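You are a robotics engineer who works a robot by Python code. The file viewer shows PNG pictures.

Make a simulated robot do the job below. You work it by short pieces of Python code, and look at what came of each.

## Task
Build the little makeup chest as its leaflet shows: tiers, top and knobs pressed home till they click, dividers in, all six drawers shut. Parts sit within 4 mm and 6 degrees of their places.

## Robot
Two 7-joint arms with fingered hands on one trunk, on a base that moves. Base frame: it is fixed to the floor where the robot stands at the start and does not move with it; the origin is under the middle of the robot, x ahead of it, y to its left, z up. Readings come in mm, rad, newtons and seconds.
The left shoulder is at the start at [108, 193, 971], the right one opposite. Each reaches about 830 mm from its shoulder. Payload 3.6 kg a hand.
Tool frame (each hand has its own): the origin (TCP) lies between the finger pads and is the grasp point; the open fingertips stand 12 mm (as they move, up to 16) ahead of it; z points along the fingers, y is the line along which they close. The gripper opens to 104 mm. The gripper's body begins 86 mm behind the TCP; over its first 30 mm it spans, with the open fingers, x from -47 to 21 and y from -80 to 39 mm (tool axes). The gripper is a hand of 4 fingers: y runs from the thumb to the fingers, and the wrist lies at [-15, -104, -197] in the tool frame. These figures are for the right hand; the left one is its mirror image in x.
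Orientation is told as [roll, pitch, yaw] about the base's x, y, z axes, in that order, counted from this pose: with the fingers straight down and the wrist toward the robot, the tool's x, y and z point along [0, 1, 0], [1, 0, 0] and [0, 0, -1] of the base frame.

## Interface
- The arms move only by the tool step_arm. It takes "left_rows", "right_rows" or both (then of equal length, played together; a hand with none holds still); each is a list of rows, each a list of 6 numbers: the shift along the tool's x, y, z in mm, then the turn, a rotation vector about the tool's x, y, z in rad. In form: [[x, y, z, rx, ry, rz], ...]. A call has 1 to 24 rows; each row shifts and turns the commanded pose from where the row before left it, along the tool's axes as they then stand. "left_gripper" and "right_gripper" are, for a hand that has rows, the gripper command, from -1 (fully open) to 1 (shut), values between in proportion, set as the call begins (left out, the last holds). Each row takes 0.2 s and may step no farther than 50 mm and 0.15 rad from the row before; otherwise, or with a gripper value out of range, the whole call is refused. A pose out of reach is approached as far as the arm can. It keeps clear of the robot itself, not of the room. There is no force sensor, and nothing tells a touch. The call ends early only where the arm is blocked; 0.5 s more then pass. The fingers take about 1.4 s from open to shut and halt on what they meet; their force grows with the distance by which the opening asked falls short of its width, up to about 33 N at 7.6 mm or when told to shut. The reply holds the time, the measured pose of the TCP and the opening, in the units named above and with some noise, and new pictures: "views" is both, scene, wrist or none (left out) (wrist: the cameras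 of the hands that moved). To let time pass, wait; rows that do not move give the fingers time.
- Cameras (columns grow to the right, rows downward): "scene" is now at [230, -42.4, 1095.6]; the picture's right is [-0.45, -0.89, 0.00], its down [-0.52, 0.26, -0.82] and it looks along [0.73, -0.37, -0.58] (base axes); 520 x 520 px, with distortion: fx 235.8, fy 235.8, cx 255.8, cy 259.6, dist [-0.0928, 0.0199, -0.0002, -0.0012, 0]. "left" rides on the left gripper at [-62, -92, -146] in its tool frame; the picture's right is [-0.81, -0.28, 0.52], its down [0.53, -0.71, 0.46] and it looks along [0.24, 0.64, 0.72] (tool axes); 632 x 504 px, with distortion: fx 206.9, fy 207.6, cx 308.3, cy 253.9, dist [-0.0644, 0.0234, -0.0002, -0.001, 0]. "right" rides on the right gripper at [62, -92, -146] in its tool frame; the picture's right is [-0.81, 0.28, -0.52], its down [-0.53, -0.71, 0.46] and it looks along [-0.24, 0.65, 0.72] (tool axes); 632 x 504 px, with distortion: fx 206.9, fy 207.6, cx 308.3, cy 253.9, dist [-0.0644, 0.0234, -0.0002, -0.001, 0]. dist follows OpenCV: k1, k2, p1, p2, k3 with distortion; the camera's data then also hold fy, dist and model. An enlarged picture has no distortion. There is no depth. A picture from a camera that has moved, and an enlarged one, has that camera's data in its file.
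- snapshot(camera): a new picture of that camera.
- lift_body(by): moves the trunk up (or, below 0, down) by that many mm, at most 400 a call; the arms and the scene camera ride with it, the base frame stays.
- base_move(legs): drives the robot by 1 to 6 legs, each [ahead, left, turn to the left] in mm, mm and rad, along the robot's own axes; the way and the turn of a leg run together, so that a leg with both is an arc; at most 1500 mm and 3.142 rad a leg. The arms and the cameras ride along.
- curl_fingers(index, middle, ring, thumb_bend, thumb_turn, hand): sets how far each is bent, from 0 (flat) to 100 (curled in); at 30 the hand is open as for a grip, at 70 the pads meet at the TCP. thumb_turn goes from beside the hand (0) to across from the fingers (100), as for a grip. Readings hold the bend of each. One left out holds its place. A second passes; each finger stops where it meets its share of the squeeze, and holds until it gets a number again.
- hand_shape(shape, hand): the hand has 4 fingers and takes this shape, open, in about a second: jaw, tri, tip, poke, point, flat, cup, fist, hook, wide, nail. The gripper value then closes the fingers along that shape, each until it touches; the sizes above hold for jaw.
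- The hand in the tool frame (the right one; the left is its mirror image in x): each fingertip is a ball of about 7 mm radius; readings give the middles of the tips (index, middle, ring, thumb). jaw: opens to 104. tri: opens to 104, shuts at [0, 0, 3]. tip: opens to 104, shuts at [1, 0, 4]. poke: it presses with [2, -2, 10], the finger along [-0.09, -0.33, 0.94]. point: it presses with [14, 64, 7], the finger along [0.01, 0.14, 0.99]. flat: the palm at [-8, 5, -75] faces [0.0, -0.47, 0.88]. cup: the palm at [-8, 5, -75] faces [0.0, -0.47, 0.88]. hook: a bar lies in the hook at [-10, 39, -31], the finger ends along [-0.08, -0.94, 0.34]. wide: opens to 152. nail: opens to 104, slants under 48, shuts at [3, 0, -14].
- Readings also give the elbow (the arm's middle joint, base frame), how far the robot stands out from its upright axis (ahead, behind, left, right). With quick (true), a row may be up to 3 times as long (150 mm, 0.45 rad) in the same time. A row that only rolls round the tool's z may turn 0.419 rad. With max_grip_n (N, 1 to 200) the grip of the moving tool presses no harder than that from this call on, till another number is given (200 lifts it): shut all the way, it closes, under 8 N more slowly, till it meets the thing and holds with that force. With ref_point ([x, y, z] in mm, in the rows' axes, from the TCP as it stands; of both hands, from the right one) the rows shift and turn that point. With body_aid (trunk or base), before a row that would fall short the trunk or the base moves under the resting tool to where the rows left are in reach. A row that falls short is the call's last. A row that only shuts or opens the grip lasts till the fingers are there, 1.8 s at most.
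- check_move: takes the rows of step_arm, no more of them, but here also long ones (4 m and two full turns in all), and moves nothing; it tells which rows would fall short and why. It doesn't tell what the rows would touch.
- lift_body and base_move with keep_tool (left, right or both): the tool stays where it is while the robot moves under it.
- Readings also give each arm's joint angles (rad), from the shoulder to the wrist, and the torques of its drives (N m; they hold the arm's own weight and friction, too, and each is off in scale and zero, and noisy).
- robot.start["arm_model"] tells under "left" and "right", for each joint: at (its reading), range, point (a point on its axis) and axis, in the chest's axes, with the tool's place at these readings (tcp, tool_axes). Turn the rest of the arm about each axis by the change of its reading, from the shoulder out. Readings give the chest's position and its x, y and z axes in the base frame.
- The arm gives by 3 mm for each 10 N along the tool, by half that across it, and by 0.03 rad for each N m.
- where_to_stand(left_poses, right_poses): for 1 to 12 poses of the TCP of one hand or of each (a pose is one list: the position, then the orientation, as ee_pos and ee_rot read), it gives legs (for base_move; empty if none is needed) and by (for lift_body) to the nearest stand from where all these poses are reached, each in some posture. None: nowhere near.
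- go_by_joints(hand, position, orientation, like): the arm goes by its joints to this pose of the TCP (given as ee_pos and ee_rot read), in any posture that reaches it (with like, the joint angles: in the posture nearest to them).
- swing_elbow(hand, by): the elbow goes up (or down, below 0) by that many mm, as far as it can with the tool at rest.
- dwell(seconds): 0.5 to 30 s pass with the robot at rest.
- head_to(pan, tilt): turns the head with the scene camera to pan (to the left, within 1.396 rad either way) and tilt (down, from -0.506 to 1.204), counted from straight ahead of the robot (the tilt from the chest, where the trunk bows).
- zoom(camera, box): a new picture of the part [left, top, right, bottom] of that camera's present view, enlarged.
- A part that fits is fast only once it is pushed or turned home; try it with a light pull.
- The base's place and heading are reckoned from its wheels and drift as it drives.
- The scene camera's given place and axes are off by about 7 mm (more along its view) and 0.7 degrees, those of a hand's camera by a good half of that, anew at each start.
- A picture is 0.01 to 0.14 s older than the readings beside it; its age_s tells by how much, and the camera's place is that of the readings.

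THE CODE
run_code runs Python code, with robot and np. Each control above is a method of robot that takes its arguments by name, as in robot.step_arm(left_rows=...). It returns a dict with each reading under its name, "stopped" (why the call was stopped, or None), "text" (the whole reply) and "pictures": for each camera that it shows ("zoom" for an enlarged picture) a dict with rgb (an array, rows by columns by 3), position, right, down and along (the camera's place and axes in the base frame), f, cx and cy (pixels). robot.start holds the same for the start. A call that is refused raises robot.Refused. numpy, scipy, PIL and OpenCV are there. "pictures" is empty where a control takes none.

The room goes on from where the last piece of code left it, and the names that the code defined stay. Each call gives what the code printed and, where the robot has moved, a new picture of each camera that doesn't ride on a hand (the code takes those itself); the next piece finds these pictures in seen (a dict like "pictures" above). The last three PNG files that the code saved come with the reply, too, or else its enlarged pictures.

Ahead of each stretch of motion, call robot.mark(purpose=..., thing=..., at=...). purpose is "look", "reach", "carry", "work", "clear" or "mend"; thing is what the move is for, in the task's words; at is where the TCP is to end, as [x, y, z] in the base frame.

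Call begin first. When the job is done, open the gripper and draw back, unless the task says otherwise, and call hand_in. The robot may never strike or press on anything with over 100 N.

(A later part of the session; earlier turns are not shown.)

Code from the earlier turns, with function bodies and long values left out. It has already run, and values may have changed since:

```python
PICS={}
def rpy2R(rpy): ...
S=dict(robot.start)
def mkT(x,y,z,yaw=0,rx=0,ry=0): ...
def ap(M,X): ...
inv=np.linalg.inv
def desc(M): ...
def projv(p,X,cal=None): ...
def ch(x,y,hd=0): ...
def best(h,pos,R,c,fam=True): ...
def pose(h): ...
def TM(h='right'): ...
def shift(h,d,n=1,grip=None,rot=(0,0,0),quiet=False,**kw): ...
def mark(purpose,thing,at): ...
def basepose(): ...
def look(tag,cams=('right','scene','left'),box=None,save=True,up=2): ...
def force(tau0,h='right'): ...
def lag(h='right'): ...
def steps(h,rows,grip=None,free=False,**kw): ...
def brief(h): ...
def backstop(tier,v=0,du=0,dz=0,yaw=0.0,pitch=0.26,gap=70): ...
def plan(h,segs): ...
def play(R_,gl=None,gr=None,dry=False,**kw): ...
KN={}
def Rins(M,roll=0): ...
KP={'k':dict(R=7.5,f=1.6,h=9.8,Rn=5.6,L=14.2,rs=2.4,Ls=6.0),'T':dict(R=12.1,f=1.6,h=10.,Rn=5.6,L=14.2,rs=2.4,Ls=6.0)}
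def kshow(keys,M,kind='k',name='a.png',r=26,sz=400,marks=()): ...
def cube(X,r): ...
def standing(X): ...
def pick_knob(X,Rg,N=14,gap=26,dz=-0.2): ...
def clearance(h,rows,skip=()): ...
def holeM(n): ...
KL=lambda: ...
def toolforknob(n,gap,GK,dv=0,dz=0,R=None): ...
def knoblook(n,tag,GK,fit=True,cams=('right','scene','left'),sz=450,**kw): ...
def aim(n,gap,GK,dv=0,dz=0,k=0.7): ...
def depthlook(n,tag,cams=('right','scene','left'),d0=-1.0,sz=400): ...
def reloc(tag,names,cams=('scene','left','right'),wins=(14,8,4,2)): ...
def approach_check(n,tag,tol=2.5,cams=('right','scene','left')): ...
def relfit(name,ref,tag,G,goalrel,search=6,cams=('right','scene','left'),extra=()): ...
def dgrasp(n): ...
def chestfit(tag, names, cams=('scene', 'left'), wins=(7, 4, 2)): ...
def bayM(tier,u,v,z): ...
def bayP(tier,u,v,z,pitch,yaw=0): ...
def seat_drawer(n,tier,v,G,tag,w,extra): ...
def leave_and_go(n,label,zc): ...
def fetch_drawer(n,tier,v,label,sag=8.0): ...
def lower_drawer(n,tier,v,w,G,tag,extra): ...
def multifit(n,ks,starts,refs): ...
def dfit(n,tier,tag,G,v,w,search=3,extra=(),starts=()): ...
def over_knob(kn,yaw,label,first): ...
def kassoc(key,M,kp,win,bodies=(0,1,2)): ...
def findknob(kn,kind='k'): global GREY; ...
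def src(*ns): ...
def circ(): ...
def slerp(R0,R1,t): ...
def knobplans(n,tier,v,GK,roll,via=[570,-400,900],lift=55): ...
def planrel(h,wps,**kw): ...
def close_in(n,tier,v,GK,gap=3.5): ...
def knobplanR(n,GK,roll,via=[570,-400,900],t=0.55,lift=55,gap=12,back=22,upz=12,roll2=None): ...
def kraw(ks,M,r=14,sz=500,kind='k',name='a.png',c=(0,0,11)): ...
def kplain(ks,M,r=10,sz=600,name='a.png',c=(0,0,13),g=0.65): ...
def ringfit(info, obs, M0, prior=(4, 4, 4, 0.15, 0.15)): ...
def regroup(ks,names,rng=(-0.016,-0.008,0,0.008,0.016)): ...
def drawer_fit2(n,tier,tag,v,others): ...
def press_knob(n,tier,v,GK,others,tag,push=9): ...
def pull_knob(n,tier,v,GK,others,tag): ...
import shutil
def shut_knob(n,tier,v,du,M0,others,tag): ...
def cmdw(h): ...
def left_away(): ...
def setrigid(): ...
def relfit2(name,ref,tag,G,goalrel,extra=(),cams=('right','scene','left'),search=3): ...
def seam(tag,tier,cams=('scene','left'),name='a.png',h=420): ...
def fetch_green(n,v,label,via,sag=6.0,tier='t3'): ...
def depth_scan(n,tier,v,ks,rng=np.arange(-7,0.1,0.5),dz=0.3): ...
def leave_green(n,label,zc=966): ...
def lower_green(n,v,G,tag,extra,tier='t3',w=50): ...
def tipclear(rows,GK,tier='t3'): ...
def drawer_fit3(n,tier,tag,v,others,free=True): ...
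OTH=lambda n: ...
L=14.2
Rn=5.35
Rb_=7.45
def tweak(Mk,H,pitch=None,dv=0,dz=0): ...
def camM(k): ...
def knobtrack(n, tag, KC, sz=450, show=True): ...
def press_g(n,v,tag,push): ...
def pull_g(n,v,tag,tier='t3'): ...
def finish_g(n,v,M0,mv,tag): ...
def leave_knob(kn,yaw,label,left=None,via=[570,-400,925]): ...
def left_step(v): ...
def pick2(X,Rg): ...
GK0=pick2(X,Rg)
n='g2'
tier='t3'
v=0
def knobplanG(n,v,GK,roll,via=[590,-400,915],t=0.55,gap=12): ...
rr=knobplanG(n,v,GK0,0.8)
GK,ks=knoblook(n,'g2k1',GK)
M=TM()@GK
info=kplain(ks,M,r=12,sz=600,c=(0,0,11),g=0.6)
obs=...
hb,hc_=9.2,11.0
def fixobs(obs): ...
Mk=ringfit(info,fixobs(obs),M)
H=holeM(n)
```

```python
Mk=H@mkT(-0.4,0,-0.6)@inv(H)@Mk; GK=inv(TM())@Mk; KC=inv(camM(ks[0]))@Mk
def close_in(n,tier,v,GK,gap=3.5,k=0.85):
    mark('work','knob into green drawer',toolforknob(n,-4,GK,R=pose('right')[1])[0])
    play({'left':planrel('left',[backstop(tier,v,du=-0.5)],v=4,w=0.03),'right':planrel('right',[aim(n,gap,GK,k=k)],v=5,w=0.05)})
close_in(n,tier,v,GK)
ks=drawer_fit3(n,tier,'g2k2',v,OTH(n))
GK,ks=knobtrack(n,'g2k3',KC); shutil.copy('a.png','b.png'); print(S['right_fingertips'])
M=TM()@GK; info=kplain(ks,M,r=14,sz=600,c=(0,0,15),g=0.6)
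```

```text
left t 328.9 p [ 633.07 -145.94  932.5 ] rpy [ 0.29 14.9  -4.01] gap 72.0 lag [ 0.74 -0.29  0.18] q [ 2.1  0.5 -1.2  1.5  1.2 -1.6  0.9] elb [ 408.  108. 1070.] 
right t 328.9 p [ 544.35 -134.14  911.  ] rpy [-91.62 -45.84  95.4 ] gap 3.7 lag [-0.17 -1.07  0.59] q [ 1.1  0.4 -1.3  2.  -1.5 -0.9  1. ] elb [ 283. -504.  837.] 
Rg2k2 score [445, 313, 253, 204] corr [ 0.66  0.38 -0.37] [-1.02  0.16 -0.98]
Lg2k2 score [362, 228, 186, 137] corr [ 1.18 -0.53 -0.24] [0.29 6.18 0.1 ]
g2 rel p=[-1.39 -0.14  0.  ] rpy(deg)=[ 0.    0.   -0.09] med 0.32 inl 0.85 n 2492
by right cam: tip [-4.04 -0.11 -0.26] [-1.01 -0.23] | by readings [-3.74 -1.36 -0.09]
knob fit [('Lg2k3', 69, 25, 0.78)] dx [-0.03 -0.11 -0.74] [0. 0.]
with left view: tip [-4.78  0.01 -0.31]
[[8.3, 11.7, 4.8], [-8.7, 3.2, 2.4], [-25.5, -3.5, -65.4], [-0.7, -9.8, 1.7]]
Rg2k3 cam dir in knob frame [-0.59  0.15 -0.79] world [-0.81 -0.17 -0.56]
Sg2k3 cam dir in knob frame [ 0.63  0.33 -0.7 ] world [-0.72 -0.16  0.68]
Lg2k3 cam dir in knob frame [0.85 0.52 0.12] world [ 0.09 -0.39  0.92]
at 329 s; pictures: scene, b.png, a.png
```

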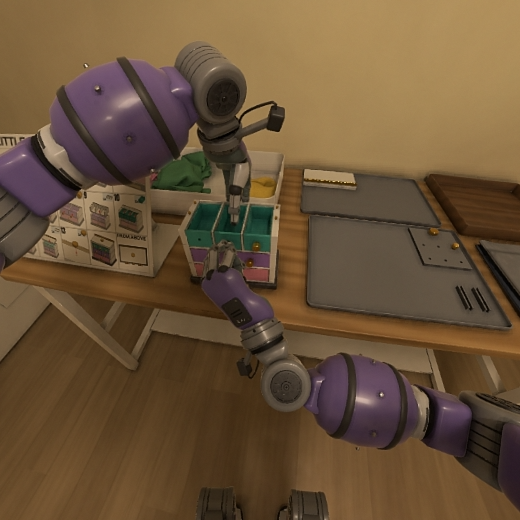

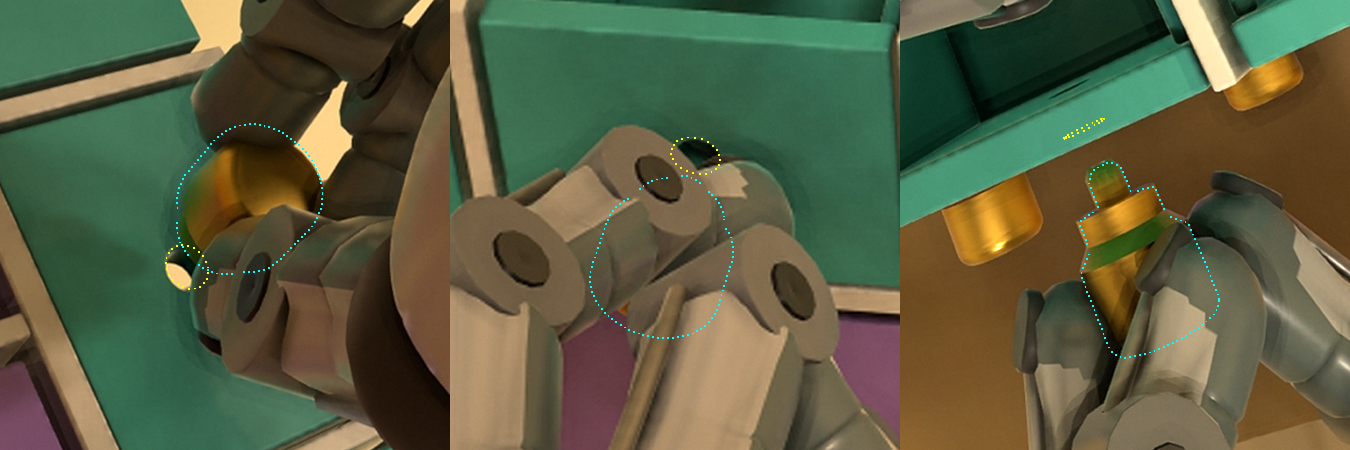

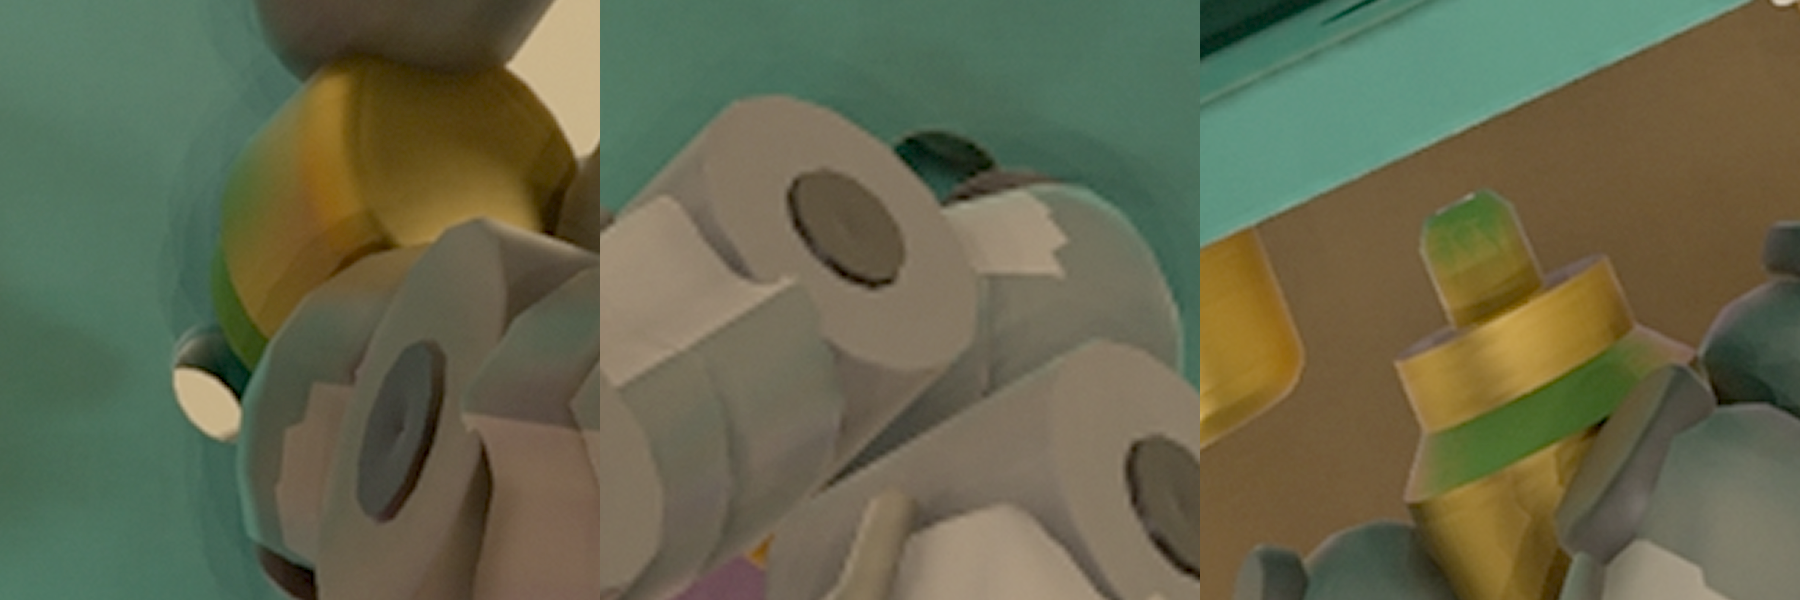

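```python
def anchor(info,i,xy,X):
    # shift picture i so that the model point X falls on the seen point
    k,q,s,sz=info[i]; d=np.array(xy)-(projv(PICS[k],X)[0]-q+s)*sz/(2*s); print('anchor',k,d.round(1)); info[i]=(k,q-d*2*s/sz,s,sz)
H=holeM(n); inf=list(info); anchor(inf,0,(222,384),H[:3,3]); anchor(inf,2,(168,4),ap(H,[5,0,0]))
obs=[(2,(257,203),0,L+4.6),(2,(301,311),0,L),(2,(305,320),Rn,L),(2,(335,388),Rn,hc_),(2,(355,445),Rb_,hb),(2,(206,497),Rb_,hb),(2,(497,355),Rb_,hb),
     (0,(213,290),Rn,L),(0,(225,335),Rn,L),(0,(248,372),Rn,L),(0,(221,225),Rb_,hb),(0,(235,175),Rb_,hb),(0,(228,275),Rb_,hb),(0,(268,335),Rb_,hb),(0,(520,85),Rb_,1.0),(0,(575,155),Rb_,1.0)]
Mk=ringfit(inf,obs,M)
print('tip',ap(inv(H)@Mk,[0,0,KL()]),'collar',ap(inv(H)@Mk,[0,0,L]),'axis',np.degrees((inv(H)@Mk)[1:3,2]),desc(inv(TM())@Mk), lag())
```

```text
anchor Rg2k3 [-7.8  5.4]
anchor Lg2k3 [-2.6  7.6]
[-0.  -0.2  0.1 -0.4  0.8 -1.2  0.2  0.  -0.   0.2  0.4  0.3 -0.2  0.4 -0.3  1.2  1.3  1.   0.4  0.3  0.2  0.3 -0.3]
tip [-3.98 -0.4   0.38] collar [-8.57 -0.48  0.66] axis [ 1.02 -3.42] p=[1.69 3.25 0.01] rpy(deg)=[ -6.74  -5.63 125.71] [-0.17 -1.07  0.59]
at 329 s; pictures: none, as the robot has not moved
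```

```python
GK=inv(TM())@Mk; KC=inv(camM(ks[0]))@Mk
tau0=np.array(S['right_joint torques']); u=holeM(n)[:3,0]
shift('right',u*7+[0,-0.2,-0.5],n=3)
ks=drawer_fit3(n,tier,'g2k4',v,OTH(n))
GK2,ks=knobtrack(n,'g2k5',KC); print(force(tau0),S['right_fingertips'])
```

```text
right t 330.0 p [ 550.78 -132.55  909.9 ] rpy [-91.62 -45.84  95.29] gap 4.4 lag [-0.72  1.27 -0.01] q [ 1.1  0.4 -1.3  2.  -1.5 -0.8  1. ] elb [ 284. -503.  839.] 
Rg2k4 score [423, 305, 268, 212] corr [0.35 0.17 0.56] [ 1.38  0.28 -0.04]
Lg2k4 score [362, 237, 182, 137] corr [ 1.21 -0.52 -0.29] [0.12 5.98 0.09]
g2 rel p=[-1.35 -0.03  0.  ] rpy(deg)=[ 0.    0.   -0.18] med 0.33 inl 0.86 n 2447
by right cam: tip [2.92 0.27 0.05] [ 1.09 -3.4 ] | by readings [ 2.28  1.44 -0.72]
knob fit [('Lg2k5', 36, 2, 0.47)] dx [-0.36  0.31 -0.67] [0. 0.]
with left view: tip [ 2.23 -0.11 -0.21]
[ 0.44 -0.08 -0.07] [[8.3, 11.7, 4.8], [-8.7, 2.0, 1.9], [-25.5, -3.5, -65.4], [-2.0, -9.0, 2.3]]
at 330 s; pictures: scene, a.png
```

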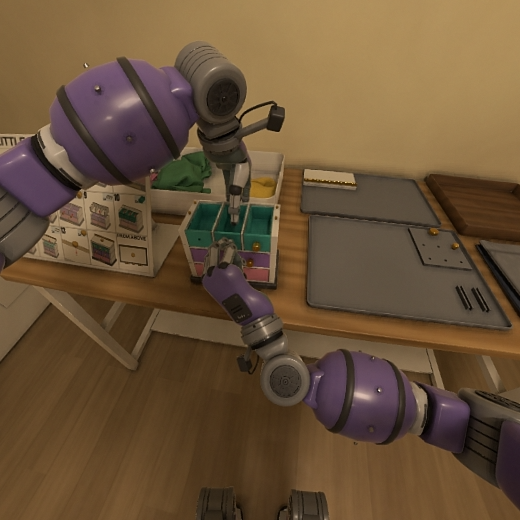

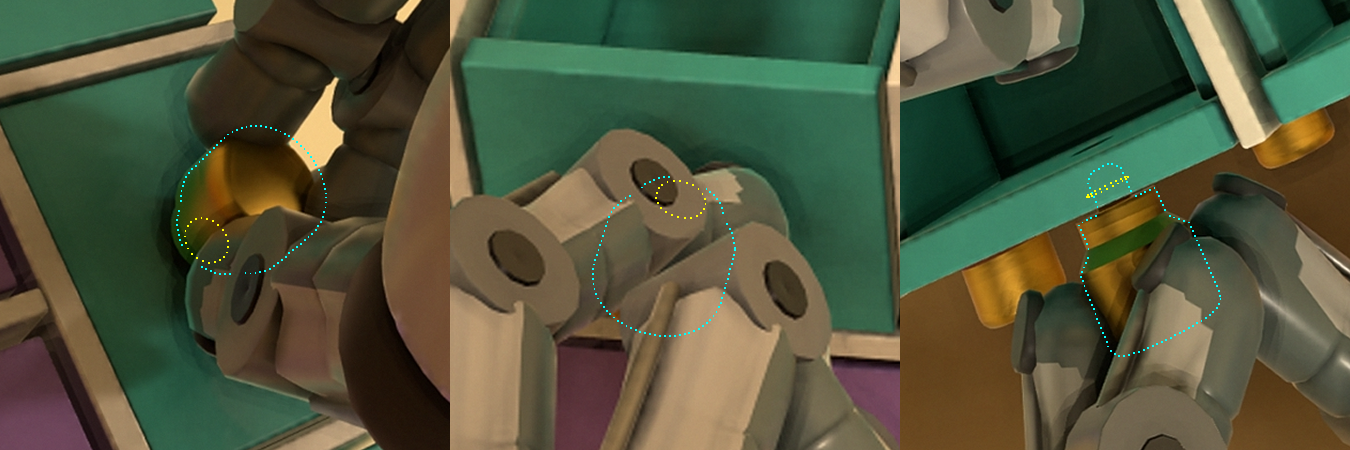

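```python
F=press_g(n,v,'g2k6',9.5); shutil.copy('a.png','b.png')
if F>9: du,M0,mv=pull_g(n,v,'g2k7')
```

```text
right t 331.3 p [ 555.19 -132.13  910.2 ] rpy [-91.5  -45.95  95.52] gap 4.0 lag [-5.78  2.45  0.29] q [ 1.1  0.4 -1.3  2.  -1.5 -0.9  1. ] elb [ 288. -502.  842.] 
force [11.66  0.86  0.39] [[10.1, 10.1, 3.8], [-9.1, 4.3, 2.6], [-25.5, -3.5, -65.4], [-1.9, -8.6, 1.5]] left lag [ 0.24 -0.28  0.58]
Rg2k6a score [405, 289, 264, 220] corr [0.17 0.52 0.3 ] [ 1.5   1.69 -0.4 ]
Lg2k6a score [353, 229, 189, 165] corr [ 0.61  0.15 -0.45] [-0.92  4.72 -1.62]
g2 rel p=[-1.29 -0.04  0.  ] rpy(deg)=[ 0.    0.   -0.09] med 0.35 inl 0.85 n 2428
by right cam: tip [5.84 0.66 0.08] [ 1.21 -3.34] | by readings [ 6.57  2.38 -0.44]
knob fit [('Lg2k6b', 10, 0, 0.54)] dx [-0.52  0.77 -0.47] [0. 0.]
with left view: tip [ 5.36 -0.2  -0.28]
right t 332.4 p [ 548.77 -133.02  910.  ] rpy [-91.56 -45.84  95.17] gap 3.1 lag [-1.29  0.65  0.11] q [ 1.1  0.4 -1.3  2.  -1.5 -0.9  1. ] elb [ 284. -505.  841.] 
moved -6.331579526438076 [-1.57 -1.44 -1.21]
Rg2k7a score [391, 287, 235, 168] corr [ 0.22 -0.33  0.42] [ 4.75 -0.4   0.52]
Lg2k7a score [309, 236, 182, 151] corr [ 0.15  0.75 -0.11] [-4.5   4.67  0.5 ]
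drawer followed by -3.5 [95, 100, 94, 96, 97, 96, 105, 143, 140, 106, 93, 90, 92, 94, 92, 91, 90]
by right cam: tip [ 4.6  -0.15  0.25] [ 1.02 -3.3 ] | by readings [ 3.76  0.89 -0.63]
knob fit [('Lg2k7b', 22, 0, 0.76)] dx [-0.47  0.57 -0.12] [0. 0.]
with left view: tip [ 4.47 -0.79 -0.12]
at 332 s; pictures: scene, b.png, a.png
```

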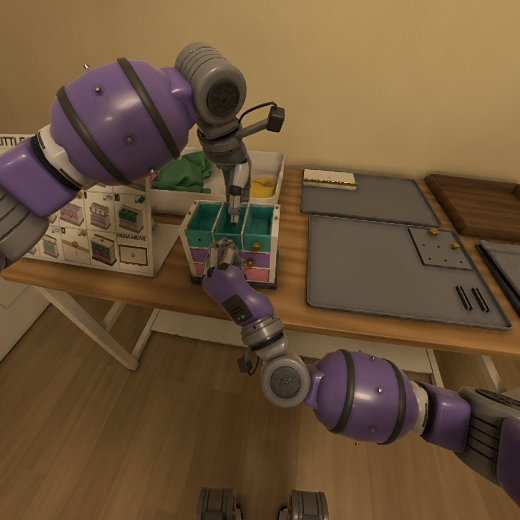

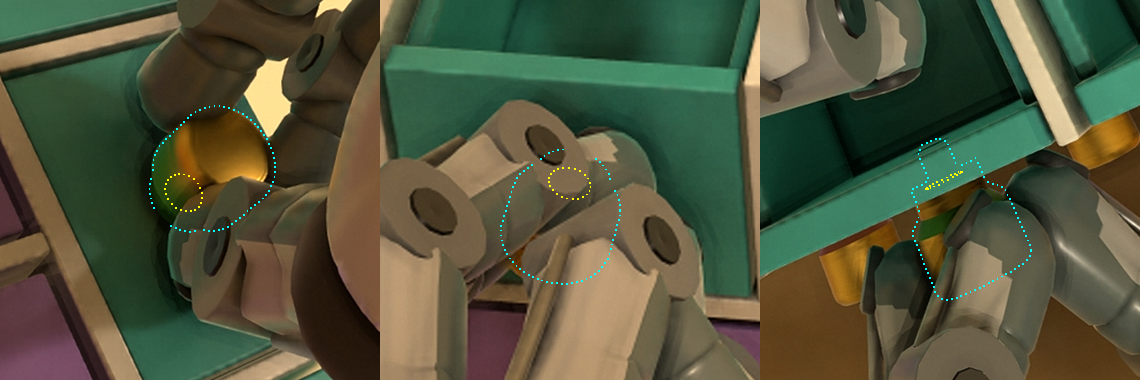

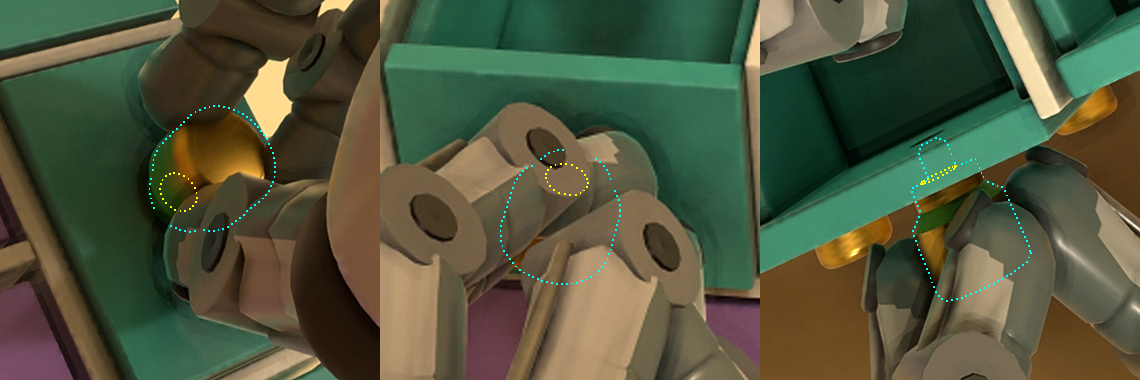

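```python
c0=ch(*basepose())
for yw in (0.6,0.3,0.1):
    b=best('right',KN['k6']+[1,-3.4,0],rpy2R([0,0,yw]),c0); print(yw,None if b[1] is None else (round(float(b[0]),2),b[1].round(1)))
d=finish_g(n,v,M0,mv+1.0,'g2k8')
if d>-2.8:
    Rg=leave_knob('k6',0.25,'knob for the left green drawer',left_step(53),via=[590,-400,920])
    X=findknob('k6')
```

```text
0.6 None
0.3 (0.67, array([ 1.8,  0.9, -1.1,  0.7,  1.7, -1. , -0.7]))
0.1 (0.86, array([ 1.5,  0.9, -0.6,  0.9,  1.2, -1.1, -0.4]))
right t 333.3 p [ 552.87 -133.19  909.9 ] rpy [-91.67 -45.84  95.46] gap 3.2 lag [-3.7   0.98  0.  ] q [ 1.1  0.4 -1.3  2.  -1.5 -0.9  1. ] elb [ 286. -499.  840.] 
[ 2.46 -1.2  -2.14]
Rg2k8 score [409, 280, 254, 163] corr [ 0.23 -0.29  0.19] [ 2.    6.85 -2.38]
Lg2k8 score [344, 258, 199, 162] corr [ 0.22  0.66 -0.09] [-4.86  4.68  0.48]
g2 rel p=[-1.41  0.31  0.  ] rpy(deg)=[0.   0.   0.15] med 0.31 inl 0.86 n 2458
26.2
left clearance (mm,row,pt) {'t3': (18, 8, 10), 'g3': (30, 0, 10), 'g1': (27, 8, 10), 'g2': (29, 0, 10)}
right clearance (mm,row,pt) {'t3': (29, 4, 10)}
right t 338.9 p [ 691.01 -694.3   845.5 ] rpy [-0.06 -0.11 14.33] gap 25.5 lag [-0.55  1.37  0.07] q [ 1.8  1.  -1.   0.8  1.5 -1.1 -0.5] elb [ 318. -636. 1031.] 
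left t 338.9 p [642.27 -92.89 932.2 ] rpy [ 0.29 14.9  -4.01] gap 72.6 lag [-0.31 -0.62 -0.02] q [ 2.   0.6 -1.2  1.5  1.2 -1.6  0.8] elb [ 393.  141. 1069.] 
knob fit [('Rkk6', 96, 0, 0.55)] dx [1.66 4.39 0.  ] [0. 0.]
knob fit [('Skk6', 102, 0, 0.78)] dx [0.64 3.27 0.  ] [0. 0.]
[array([ 1.66, -4.39,  0.  ]), array([ 0.64, -3.27,  0.  ])]
at 339 s; pictures: scene, b.png
```

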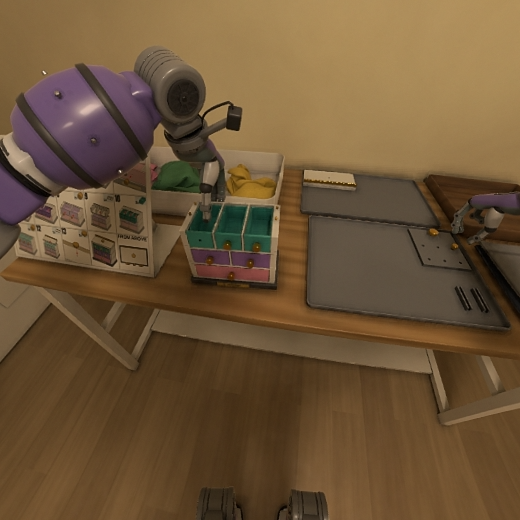

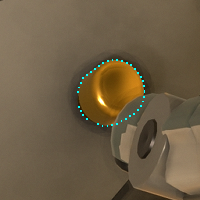

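```python
X=KN['k6']+[1.2,-3.8,0]
pick_knob(X-Rg[:,0]*0.3,Rg,dz=0.2); GK0=inv(TM())@standing(X); print(circ(),desc(GK0))
c=circ()[0]; GK0[:3,3]=[c[0]-0.5,c[1]+0.5,0.6]
n='g1'; tier='t3'; v=53
rr=knobplanG(n,v,GK0,0.7); print(tipclear(rr,GK0)); clearance('right',rr); play({'right':rr},dry=True)
ks=look('k6g',cams=('right','scene'),box=cube(X,22),save=False); kshow(ks,standing(X),sz=250)
```

```text
right t 340.2 p [ 693.53 -698.85  806.5 ] rpy [-0.06 -0.11 14.21] gap 25.5 lag [-0.42 -0.06 -0.72] q [ 1.7  0.9 -0.9  0.7  1.6 -1.  -0.6] elb [ 322. -626. 1018.] 
[[9.3, 9.3, 5.4], [-9.2, 7.5, 4.0], [-25.1, -6.9, -56.7], [-0.4, -11.8, 2.7]] 5.0
(array([0.83, 0.42]), np.float64(12.277068930607179)) p=[ 1.93 -0.37 -0.81] rpy(deg)=[  0.14  -0.15 104.21]
[[-39.0, -176.0, 22.0], [-54.0, -146.0, 25.0], [-70.0, -116.0, 28.0], [-77.0, -74.0, 29.0], [-78.0, -31.0, 29.0], [-79.0, 12.0, 29.0], [-70.0, 41.0, 25.0], [-62.0, 53.0, 23.0]]
right clearance (mm,row,pt) {}
21 rows every row is in reach
at 341 s; pictures: scene, a.png
```

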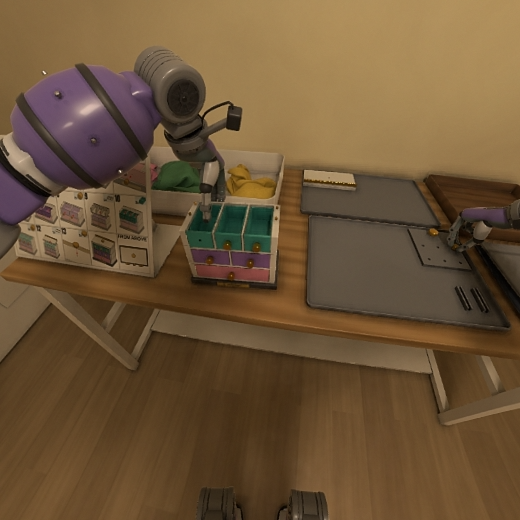

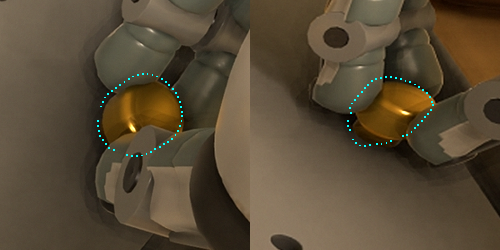

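```python
mark('carry','knob for the left green drawer',toolforknob(n,-4,GK0,R=Rins(holeM(n),0.7))[0])
play({'right':rr}); GK=GK0
print(circ(), S['right_fingertips'])
ks=drawer_fit3(n,tier,'g1k0',v,OTH(n))
GK,ks=knoblook(n,'g1k1',GK); shutil.copy('a.png','b.png')
M=TM()@GK; info=kplain(ks,M,r=16,sz=640,c=(0,0,17),g=0.6)
```

```text
right t 346.1 p [538.88 -79.24 910.2 ] rpy [-90.07 -39.99  85.83] gap 3.6 lag [-0.22 -1.34 -0.12] q [ 1.1  0.2 -1.4  1.9 -1.4 -1.   0.6] elb [ 282. -430.  822.] 
(array([1.69, 0.52]), np.float64(11.616369412895658)) [[9.3, 9.3, 5.4], [-8.9, 5.3, 3.3], [-24.9, -3.1, -65.9], [-0.9, -10.8, 3.1]]
Rg1k0 score [451, 326, 284, 179] corr [ 0.33 -0.65  0.84] [ 0.15  3.46 -3.34]
Lg1k0 score [582, 446, 338, 298] corr [0.02 0.45 0.06] [-1.51  2.8   4.23]
g1 rel p=[-1.54  0.77  0.  ] rpy(deg)=[0.   0.   0.06] med 0.34 inl 0.86 n 2961
knob fit [('Rg1k1', 18, 0, 0.88), ('Sg1k1', 24, 0, 0.66), ('Lg1k1', 51, 14, 1.38)] dx [ 0.78 -0.69  0.72] [-3.5 -5.3]
tip in hole frame [-11.51  -3.07  -0.47] axis yaw,pitch [-6.04 -2.39] | GK p [0.99 2.36 1.35] axis [-0.03 -0.11  0.99]
Rg1k1 cam dir in knob frame [-0.59 -0.14 -0.8 ] world [-0.85 -0.09 -0.52]
Sg1k1 cam dir in knob frame [ 0.28  0.69 -0.67] world [-0.7  -0.27  0.66]
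Lg1k1 cam dir in knob frame [0.54 0.83 0.16] world [ 0.14 -0.38  0.91]
at 346 s; pictures: scene, b.png, a.png
```

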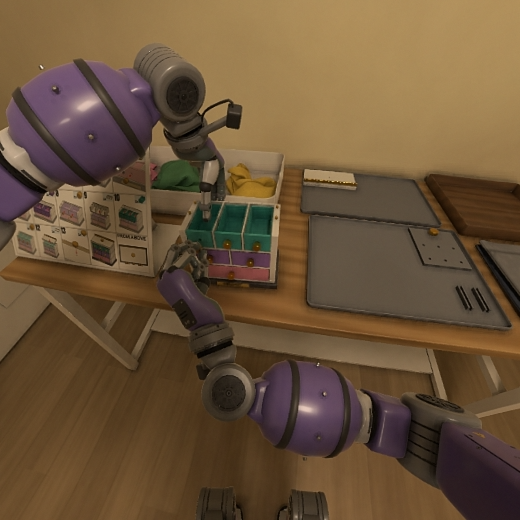

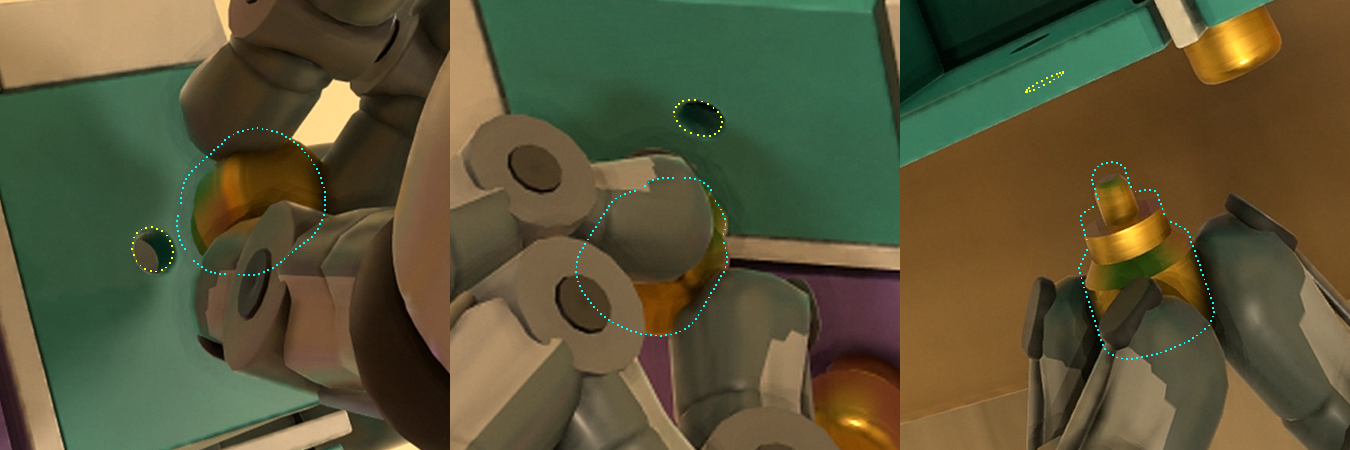

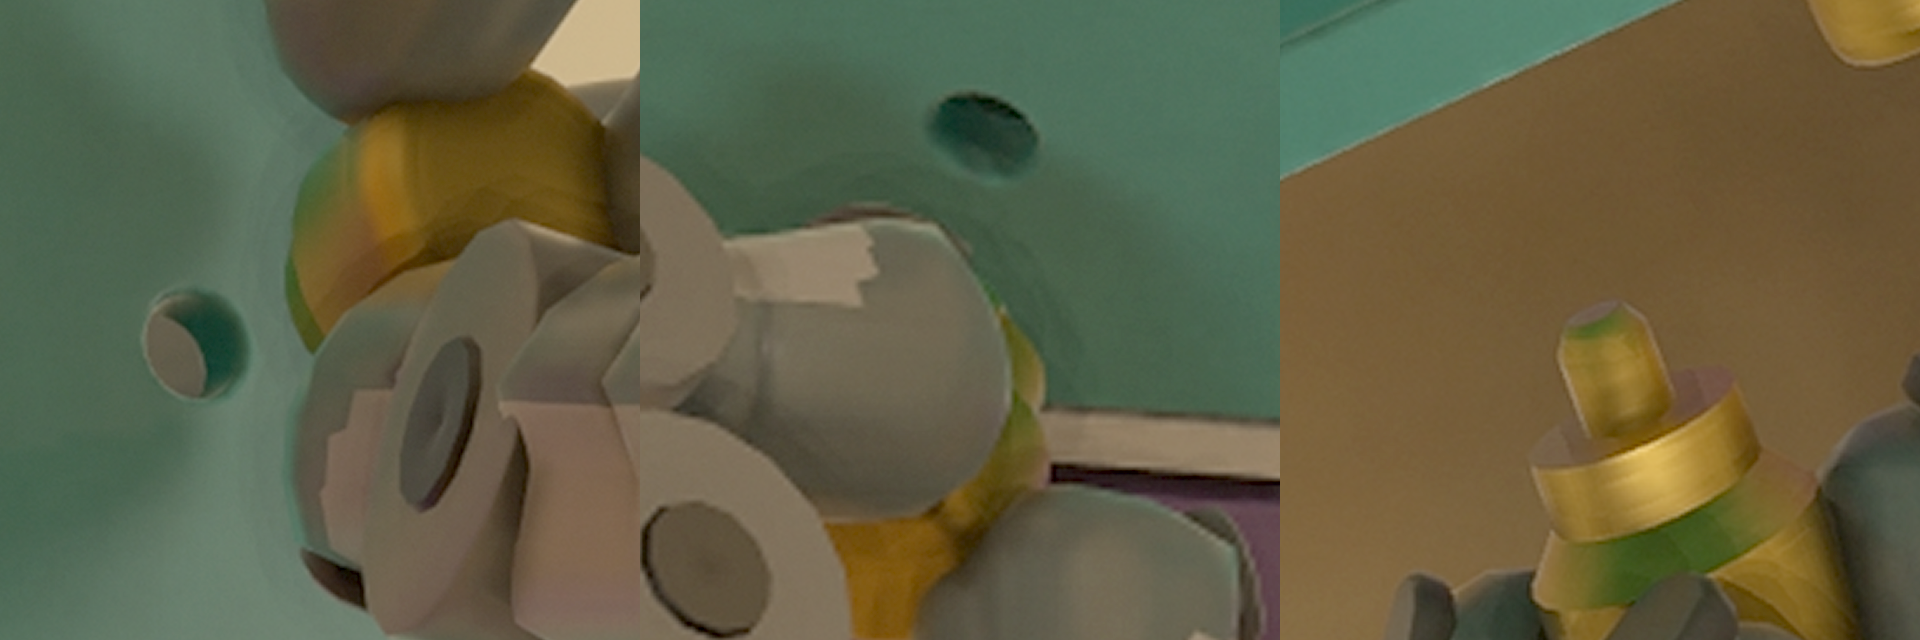

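```python
H=holeM(n); inf=list(info); anchor(inf,0,(195,345),H[:3,3]); anchor(inf,1,(343,136),H[:3,3])
obs=[(2,(313,314),0,L+4.6),(2,(353,419),0,L),(2,(362,445),Rn,L),(2,(390,520),Rn,hc_),(2,(410,578),Rb_,hb),(2,(253,595),Rb_,hb),(2,(537,475),Rb_,hb),
     (0,(285,280),Rn,L),(0,(295,325),Rn,L),(0,(313,352),Rn,L),(0,(292,225),Rb_,hb),(0,(303,180),Rb_,hb),(0,(330,150),Rb_,hb),(0,(296,275),Rb_,hb),(0,(325,335),Rb_,hb),(0,(560,80),Rb_,1.0),(0,(595,112),Rb_,1.0),
     (1,(365,310),Rn,L),(1,(395,350),Rn,L),(1,(405,390),Rn,L),(1,(409,455),Rb_,hb)]
Mk=ringfit(inf,obs,M)
print('tip',ap(inv(H)@Mk,[0,0,KL()]),'collar',ap(inv(H)@Mk,[0,0,L]),'axis',np.degrees((inv(H)@Mk)[1:3,2]),desc(inv(TM())@Mk), lag())
kraw(ks,Mk,sz=420)
```

```text
anchor Rg1k1 [3.4 6.1]
anchor Sg1k1 [7.5 2.7]
[-0.2 -0.5 -0.3 -0.5  0.1 -0.4 -0.3  0.1 -0.1 -0.1  0.1  0.7 -0.1 -0.2  0.8 -0.2  0.1  0.6  0.9 -0.5  0.3  0.1  0.7 -0.   0.3 -0.3  0.   0.4]
tip [-12.6   -3.22   0.95] collar [-17.19  -2.9    0.94] axis [-3.99  0.14] p=[0.01 2.11 0.19] rpy(deg)=[ -3.22  -2.22 104.18] [-0.22 -1.34 -0.12]
at 346 s; pictures: a.png
```

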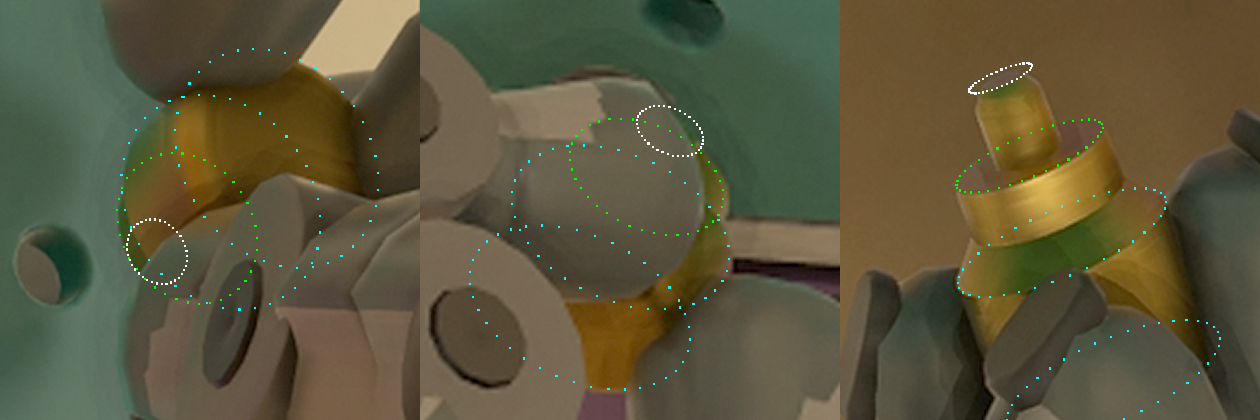

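```python
GK=inv(TM())@Mk; KC=inv(camM(ks[0]))@Mk
close_in(n,tier,v,GK)
ks=drawer_fit3(n,tier,'g1k2',v,OTH(n))
GK,ks=knobtrack(n,'g1k3',KC); shutil.copy('a.png','b.png'); print(S['right_fingertips'])
M=TM()@GK; info=kplain(ks,M,r=16,sz=640,c=(0,0,19),g=0.6)
```

```text
left t 347.4 p [636.1  -91.09 932.5 ] rpy [-0.17 14.84 -4.29] gap 73.1 lag [ 0.38 -0.18  0.12] q [ 2.1  0.6 -1.2  1.6  1.2 -1.6  0.8] elb [ 385.  146. 1072.] 
right t 347.4 p [549.02 -76.81 910.  ] rpy [-90.13 -39.99  89.33] gap 3.6 lag [ 0.45 -0.25  0.41] q [ 1.1  0.2 -1.3  1.9 -1.4 -0.9  0.7] elb [ 293. -438.  825.] 
Rg1k2 score [412, 293, 258, 190] corr [0.23 0.09 0.77] [ 0.91  0.65 -2.46]
Lg1k2 score [553, 424, 355, 269] corr [ 0.07  0.32 -0.21] [-1.62  1.01  5.35]
g1 rel p=[-1.49  0.75  0.  ] rpy(deg)=[0.   0.   0.06] med 0.33 inl 0.86 n 2773
by right cam: tip [-3.4   0.49  1.07] [-0.66 -0.01] | by readings [-2.76  1.08  0.76]
knob fit [('Lg1k3', 84, 29, 0.58)] dx [ 0.23 -0.04 -0.44] [0. 0.]
with left view: tip [-3.83  0.66  1.23]
[[8.7, 10.0, 5.0], [-10.2, 6.2, 2.8], [-24.9, -3.1, -65.9], [-0.9, -10.8, 3.1]]
Rg1k3 cam dir in knob frame [-0.55 -0.14 -0.82] world [-0.84 -0.14 -0.53]
Sg1k3 cam dir in knob frame [ 0.33  0.65 -0.69] world [-0.71 -0.27  0.65]
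Lg1k3 cam dir in knob frame [0.53 0.85 0.09] world [ 0.06 -0.38  0.92]
at 347 s; pictures: scene, b.png, a.png
```

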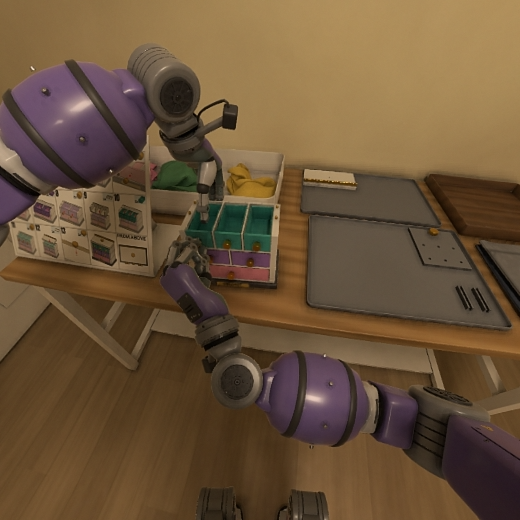

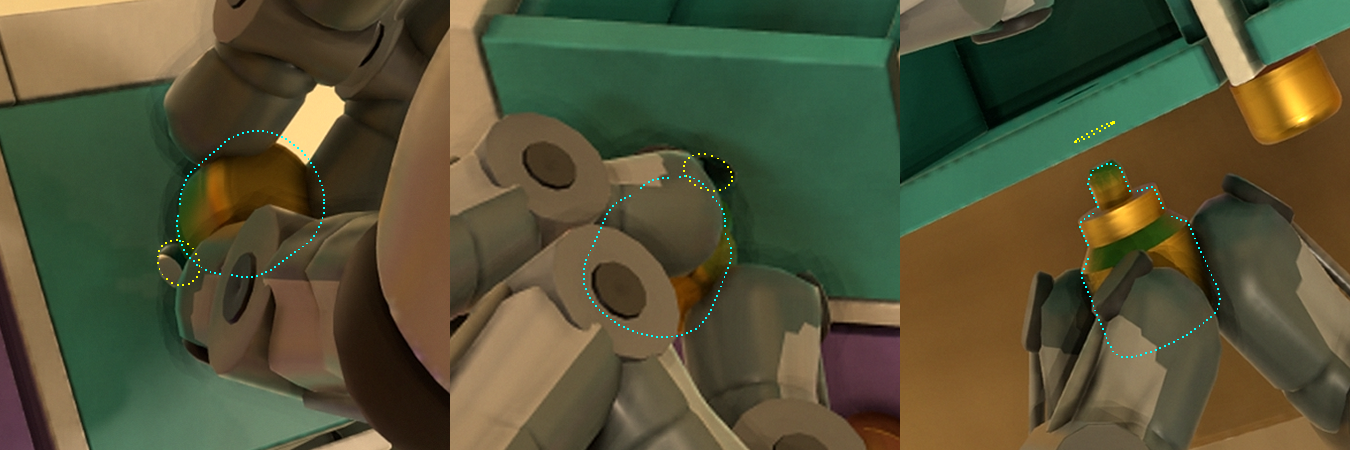

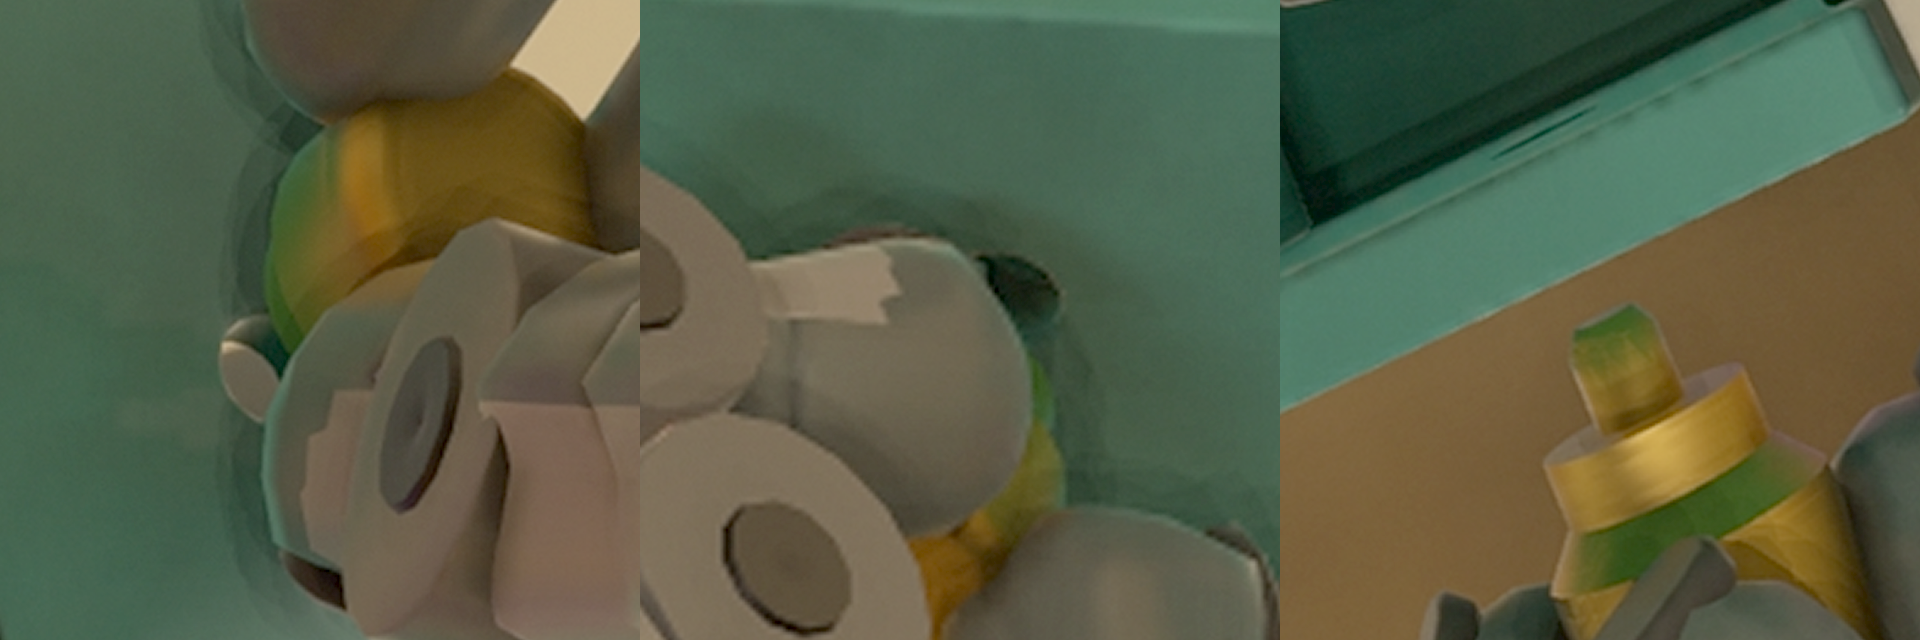

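```python
tau0=np.array(S['right_joint torques']); u=holeM(n)[:3,0]; R=pose('right')[1]
d1=R.T@(u*1.6+[0,-1.2,-1.7]); d2=R.T@(u*5.4)
play({'right':[list(d1/2)+[0,0,0]]*2+[list(d2/3)+[0,0,0]]*3}) if False else steps('right',[list(d1/2)+[0,0,0]]*2+[list(d2/3)+[0,0,0]]*3)
brief('right')
ks=drawer_fit3(n,tier,'g1k4',v,OTH(n))
GK2,ks=knobtrack(n,'g1k5',KC); print(force(tau0),S['right_fingertips'])
```

```text
right t 348.9 p [550.93 -76.65 906.3 ] rpy [-90.18 -40.05  89.44] gap 2.9 lag [-4.62  1.63 -1.57] q [ 1.1  0.2 -1.3  1.9 -1.4 -0.9  0.7] elb [ 295. -439.  825.] 
Rg1k4 score [396, 284, 250, 163] corr [0.21 0.2  0.41] [ 1.22  3.77 -2.24]
Lg1k4 score [549, 442, 321, 265] corr [ 0.05  0.45 -0.19] [-1.46  1.45  4.6 ]
g1 rel p=[-1.28  0.89  0.  ] rpy(deg)=[ 0.    0.   -0.14] med 0.32 inl 0.87 n 2759
by right cam: tip [ 0.59  0.58 -1.69] [-0.39  0.  ] | by readings [-2.17  0.68 -2.45]
knob fit [('Lg1k5', 63, 17, 0.91)] dx [-0.17  0.07 -1.23] [0. 0.]
with left view: tip [-0.64  0.43 -1.79]
[ 4.19  0.2  -0.43] [[9.7, 6.3, 4.2], [-9.0, 7.5, 3.1], [-24.9, -3.1, -65.9], [-3.3, -10.1, 2.7]]
at 349 s; pictures: scene, a.png
```

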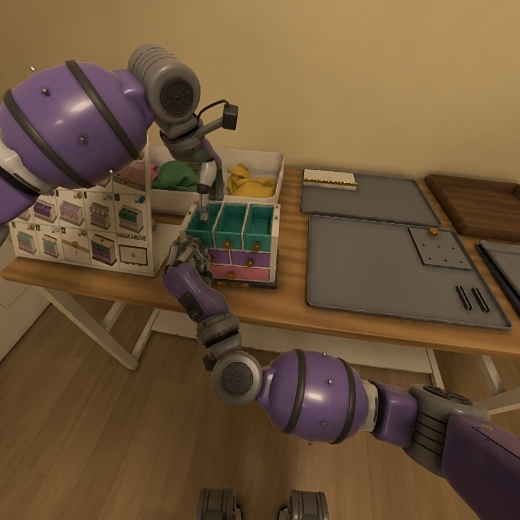

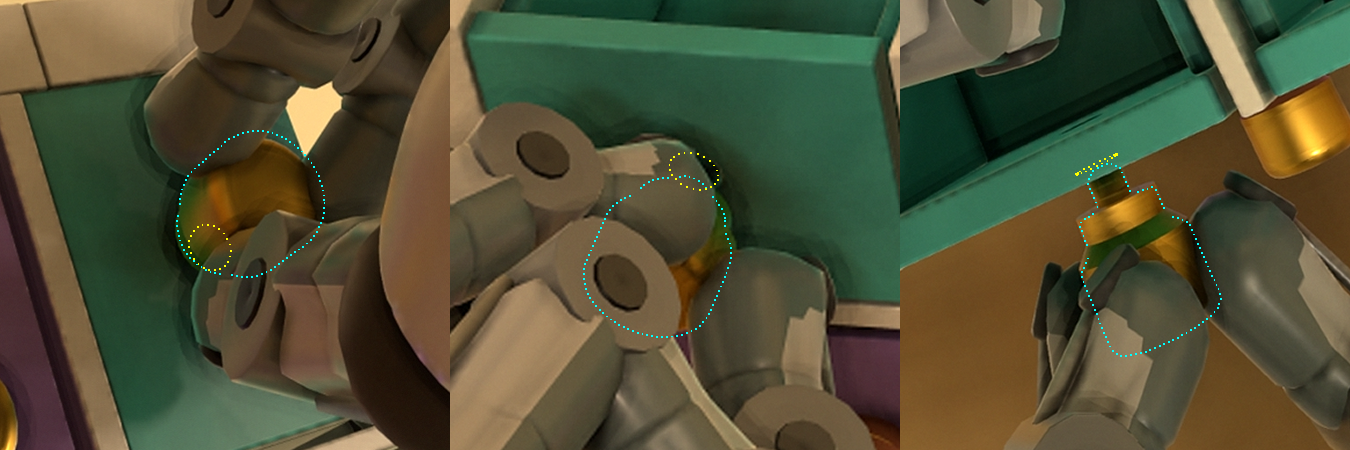

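```python
M=TM()@GK2; info=kplain(ks,M,r=16,sz=640,c=(0,0,17),g=0.6)
```

```text
Rg1k5 cam dir in knob frame [-0.55 -0.15 -0.82] world [-0.84 -0.14 -0.53]
Sg1k5 cam dir in knob frame [ 0.33  0.65 -0.69] world [-0.71 -0.27  0.65]
Lg1k5 cam dir in knob frame [0.53 0.84 0.08] world [ 0.05 -0.38  0.92]
at 349 s; pictures: a.png
```

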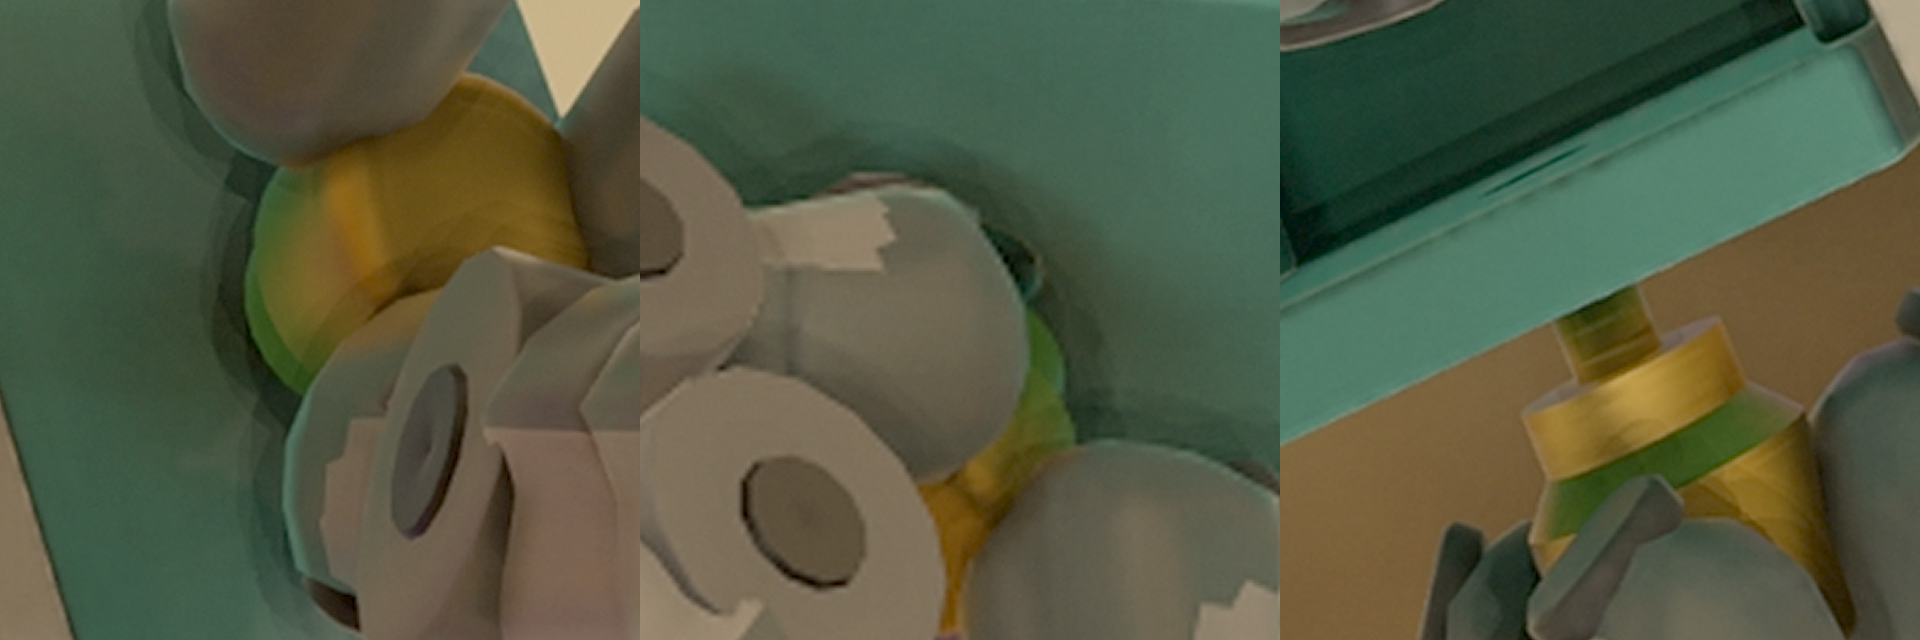

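```python
H=holeM(n); inf=list(info); anchor(inf,1,(346,261),H[:3,3]); anchor(inf,2,(255,170),ap(H,[5,0,0]))
obs=[(2,(316,301),0,L+2.8),(2,(340,365),0,L),(2,(344,376),Rn,L),(2,(375,447),Rn,hc_),(2,(252,540),Rb_,hb),(2,(525,412),Rb_,hb),
     (0,(246,295),Rn,L),(0,(256,345),Rn,L),(0,(285,383),Rn,L),(0,(255,235),Rb_,hb),(0,(270,185),Rb_,hb),(0,(262,295),Rb_,hb),(0,(305,370),Rb_,hb),(0,(490,78),Rb_,1.0),(0,(540,112),Rb_,1.0),
     (1,(395,315),Rn,L),(1,(418,345),Rn,L),(1,(424,380),Rn,L),(1,(435,435),Rb_,hb)]
Mk=ringfit(inf,obs,M)
print('tip',ap(inv(H)@Mk,[0,0,KL()]),'collar',ap(inv(H)@Mk,[0,0,L]),'axis',np.degrees((inv(H)@Mk)[1:3,2]),desc(inv(TM())@Mk), lag())
```

```text
anchor Sg1k5 [10.4 -0.4]
anchor Lg1k5 [5.7 0.9]
[ 0.3  0.8  0.7 -0.2  0.2  0.2  0.5  0.4  0.5 -0.3 -0.4  0.7  1.   0.5  0.1  1.2  1.4  1.2  0.6 -0.1  1.   0.   0.1  0.2  0.1  0. ]
tip [ 0.15  0.49 -1.74] collar [-4.45  0.45 -1.71] axis [ 0.45 -0.34] p=[-1.63  2.28  1.38] rpy(deg)=[ -2.31  -2.27 104.06] [-4.62  1.63 -1.57]
at 349 s; pictures: none, as the robot has not moved
```

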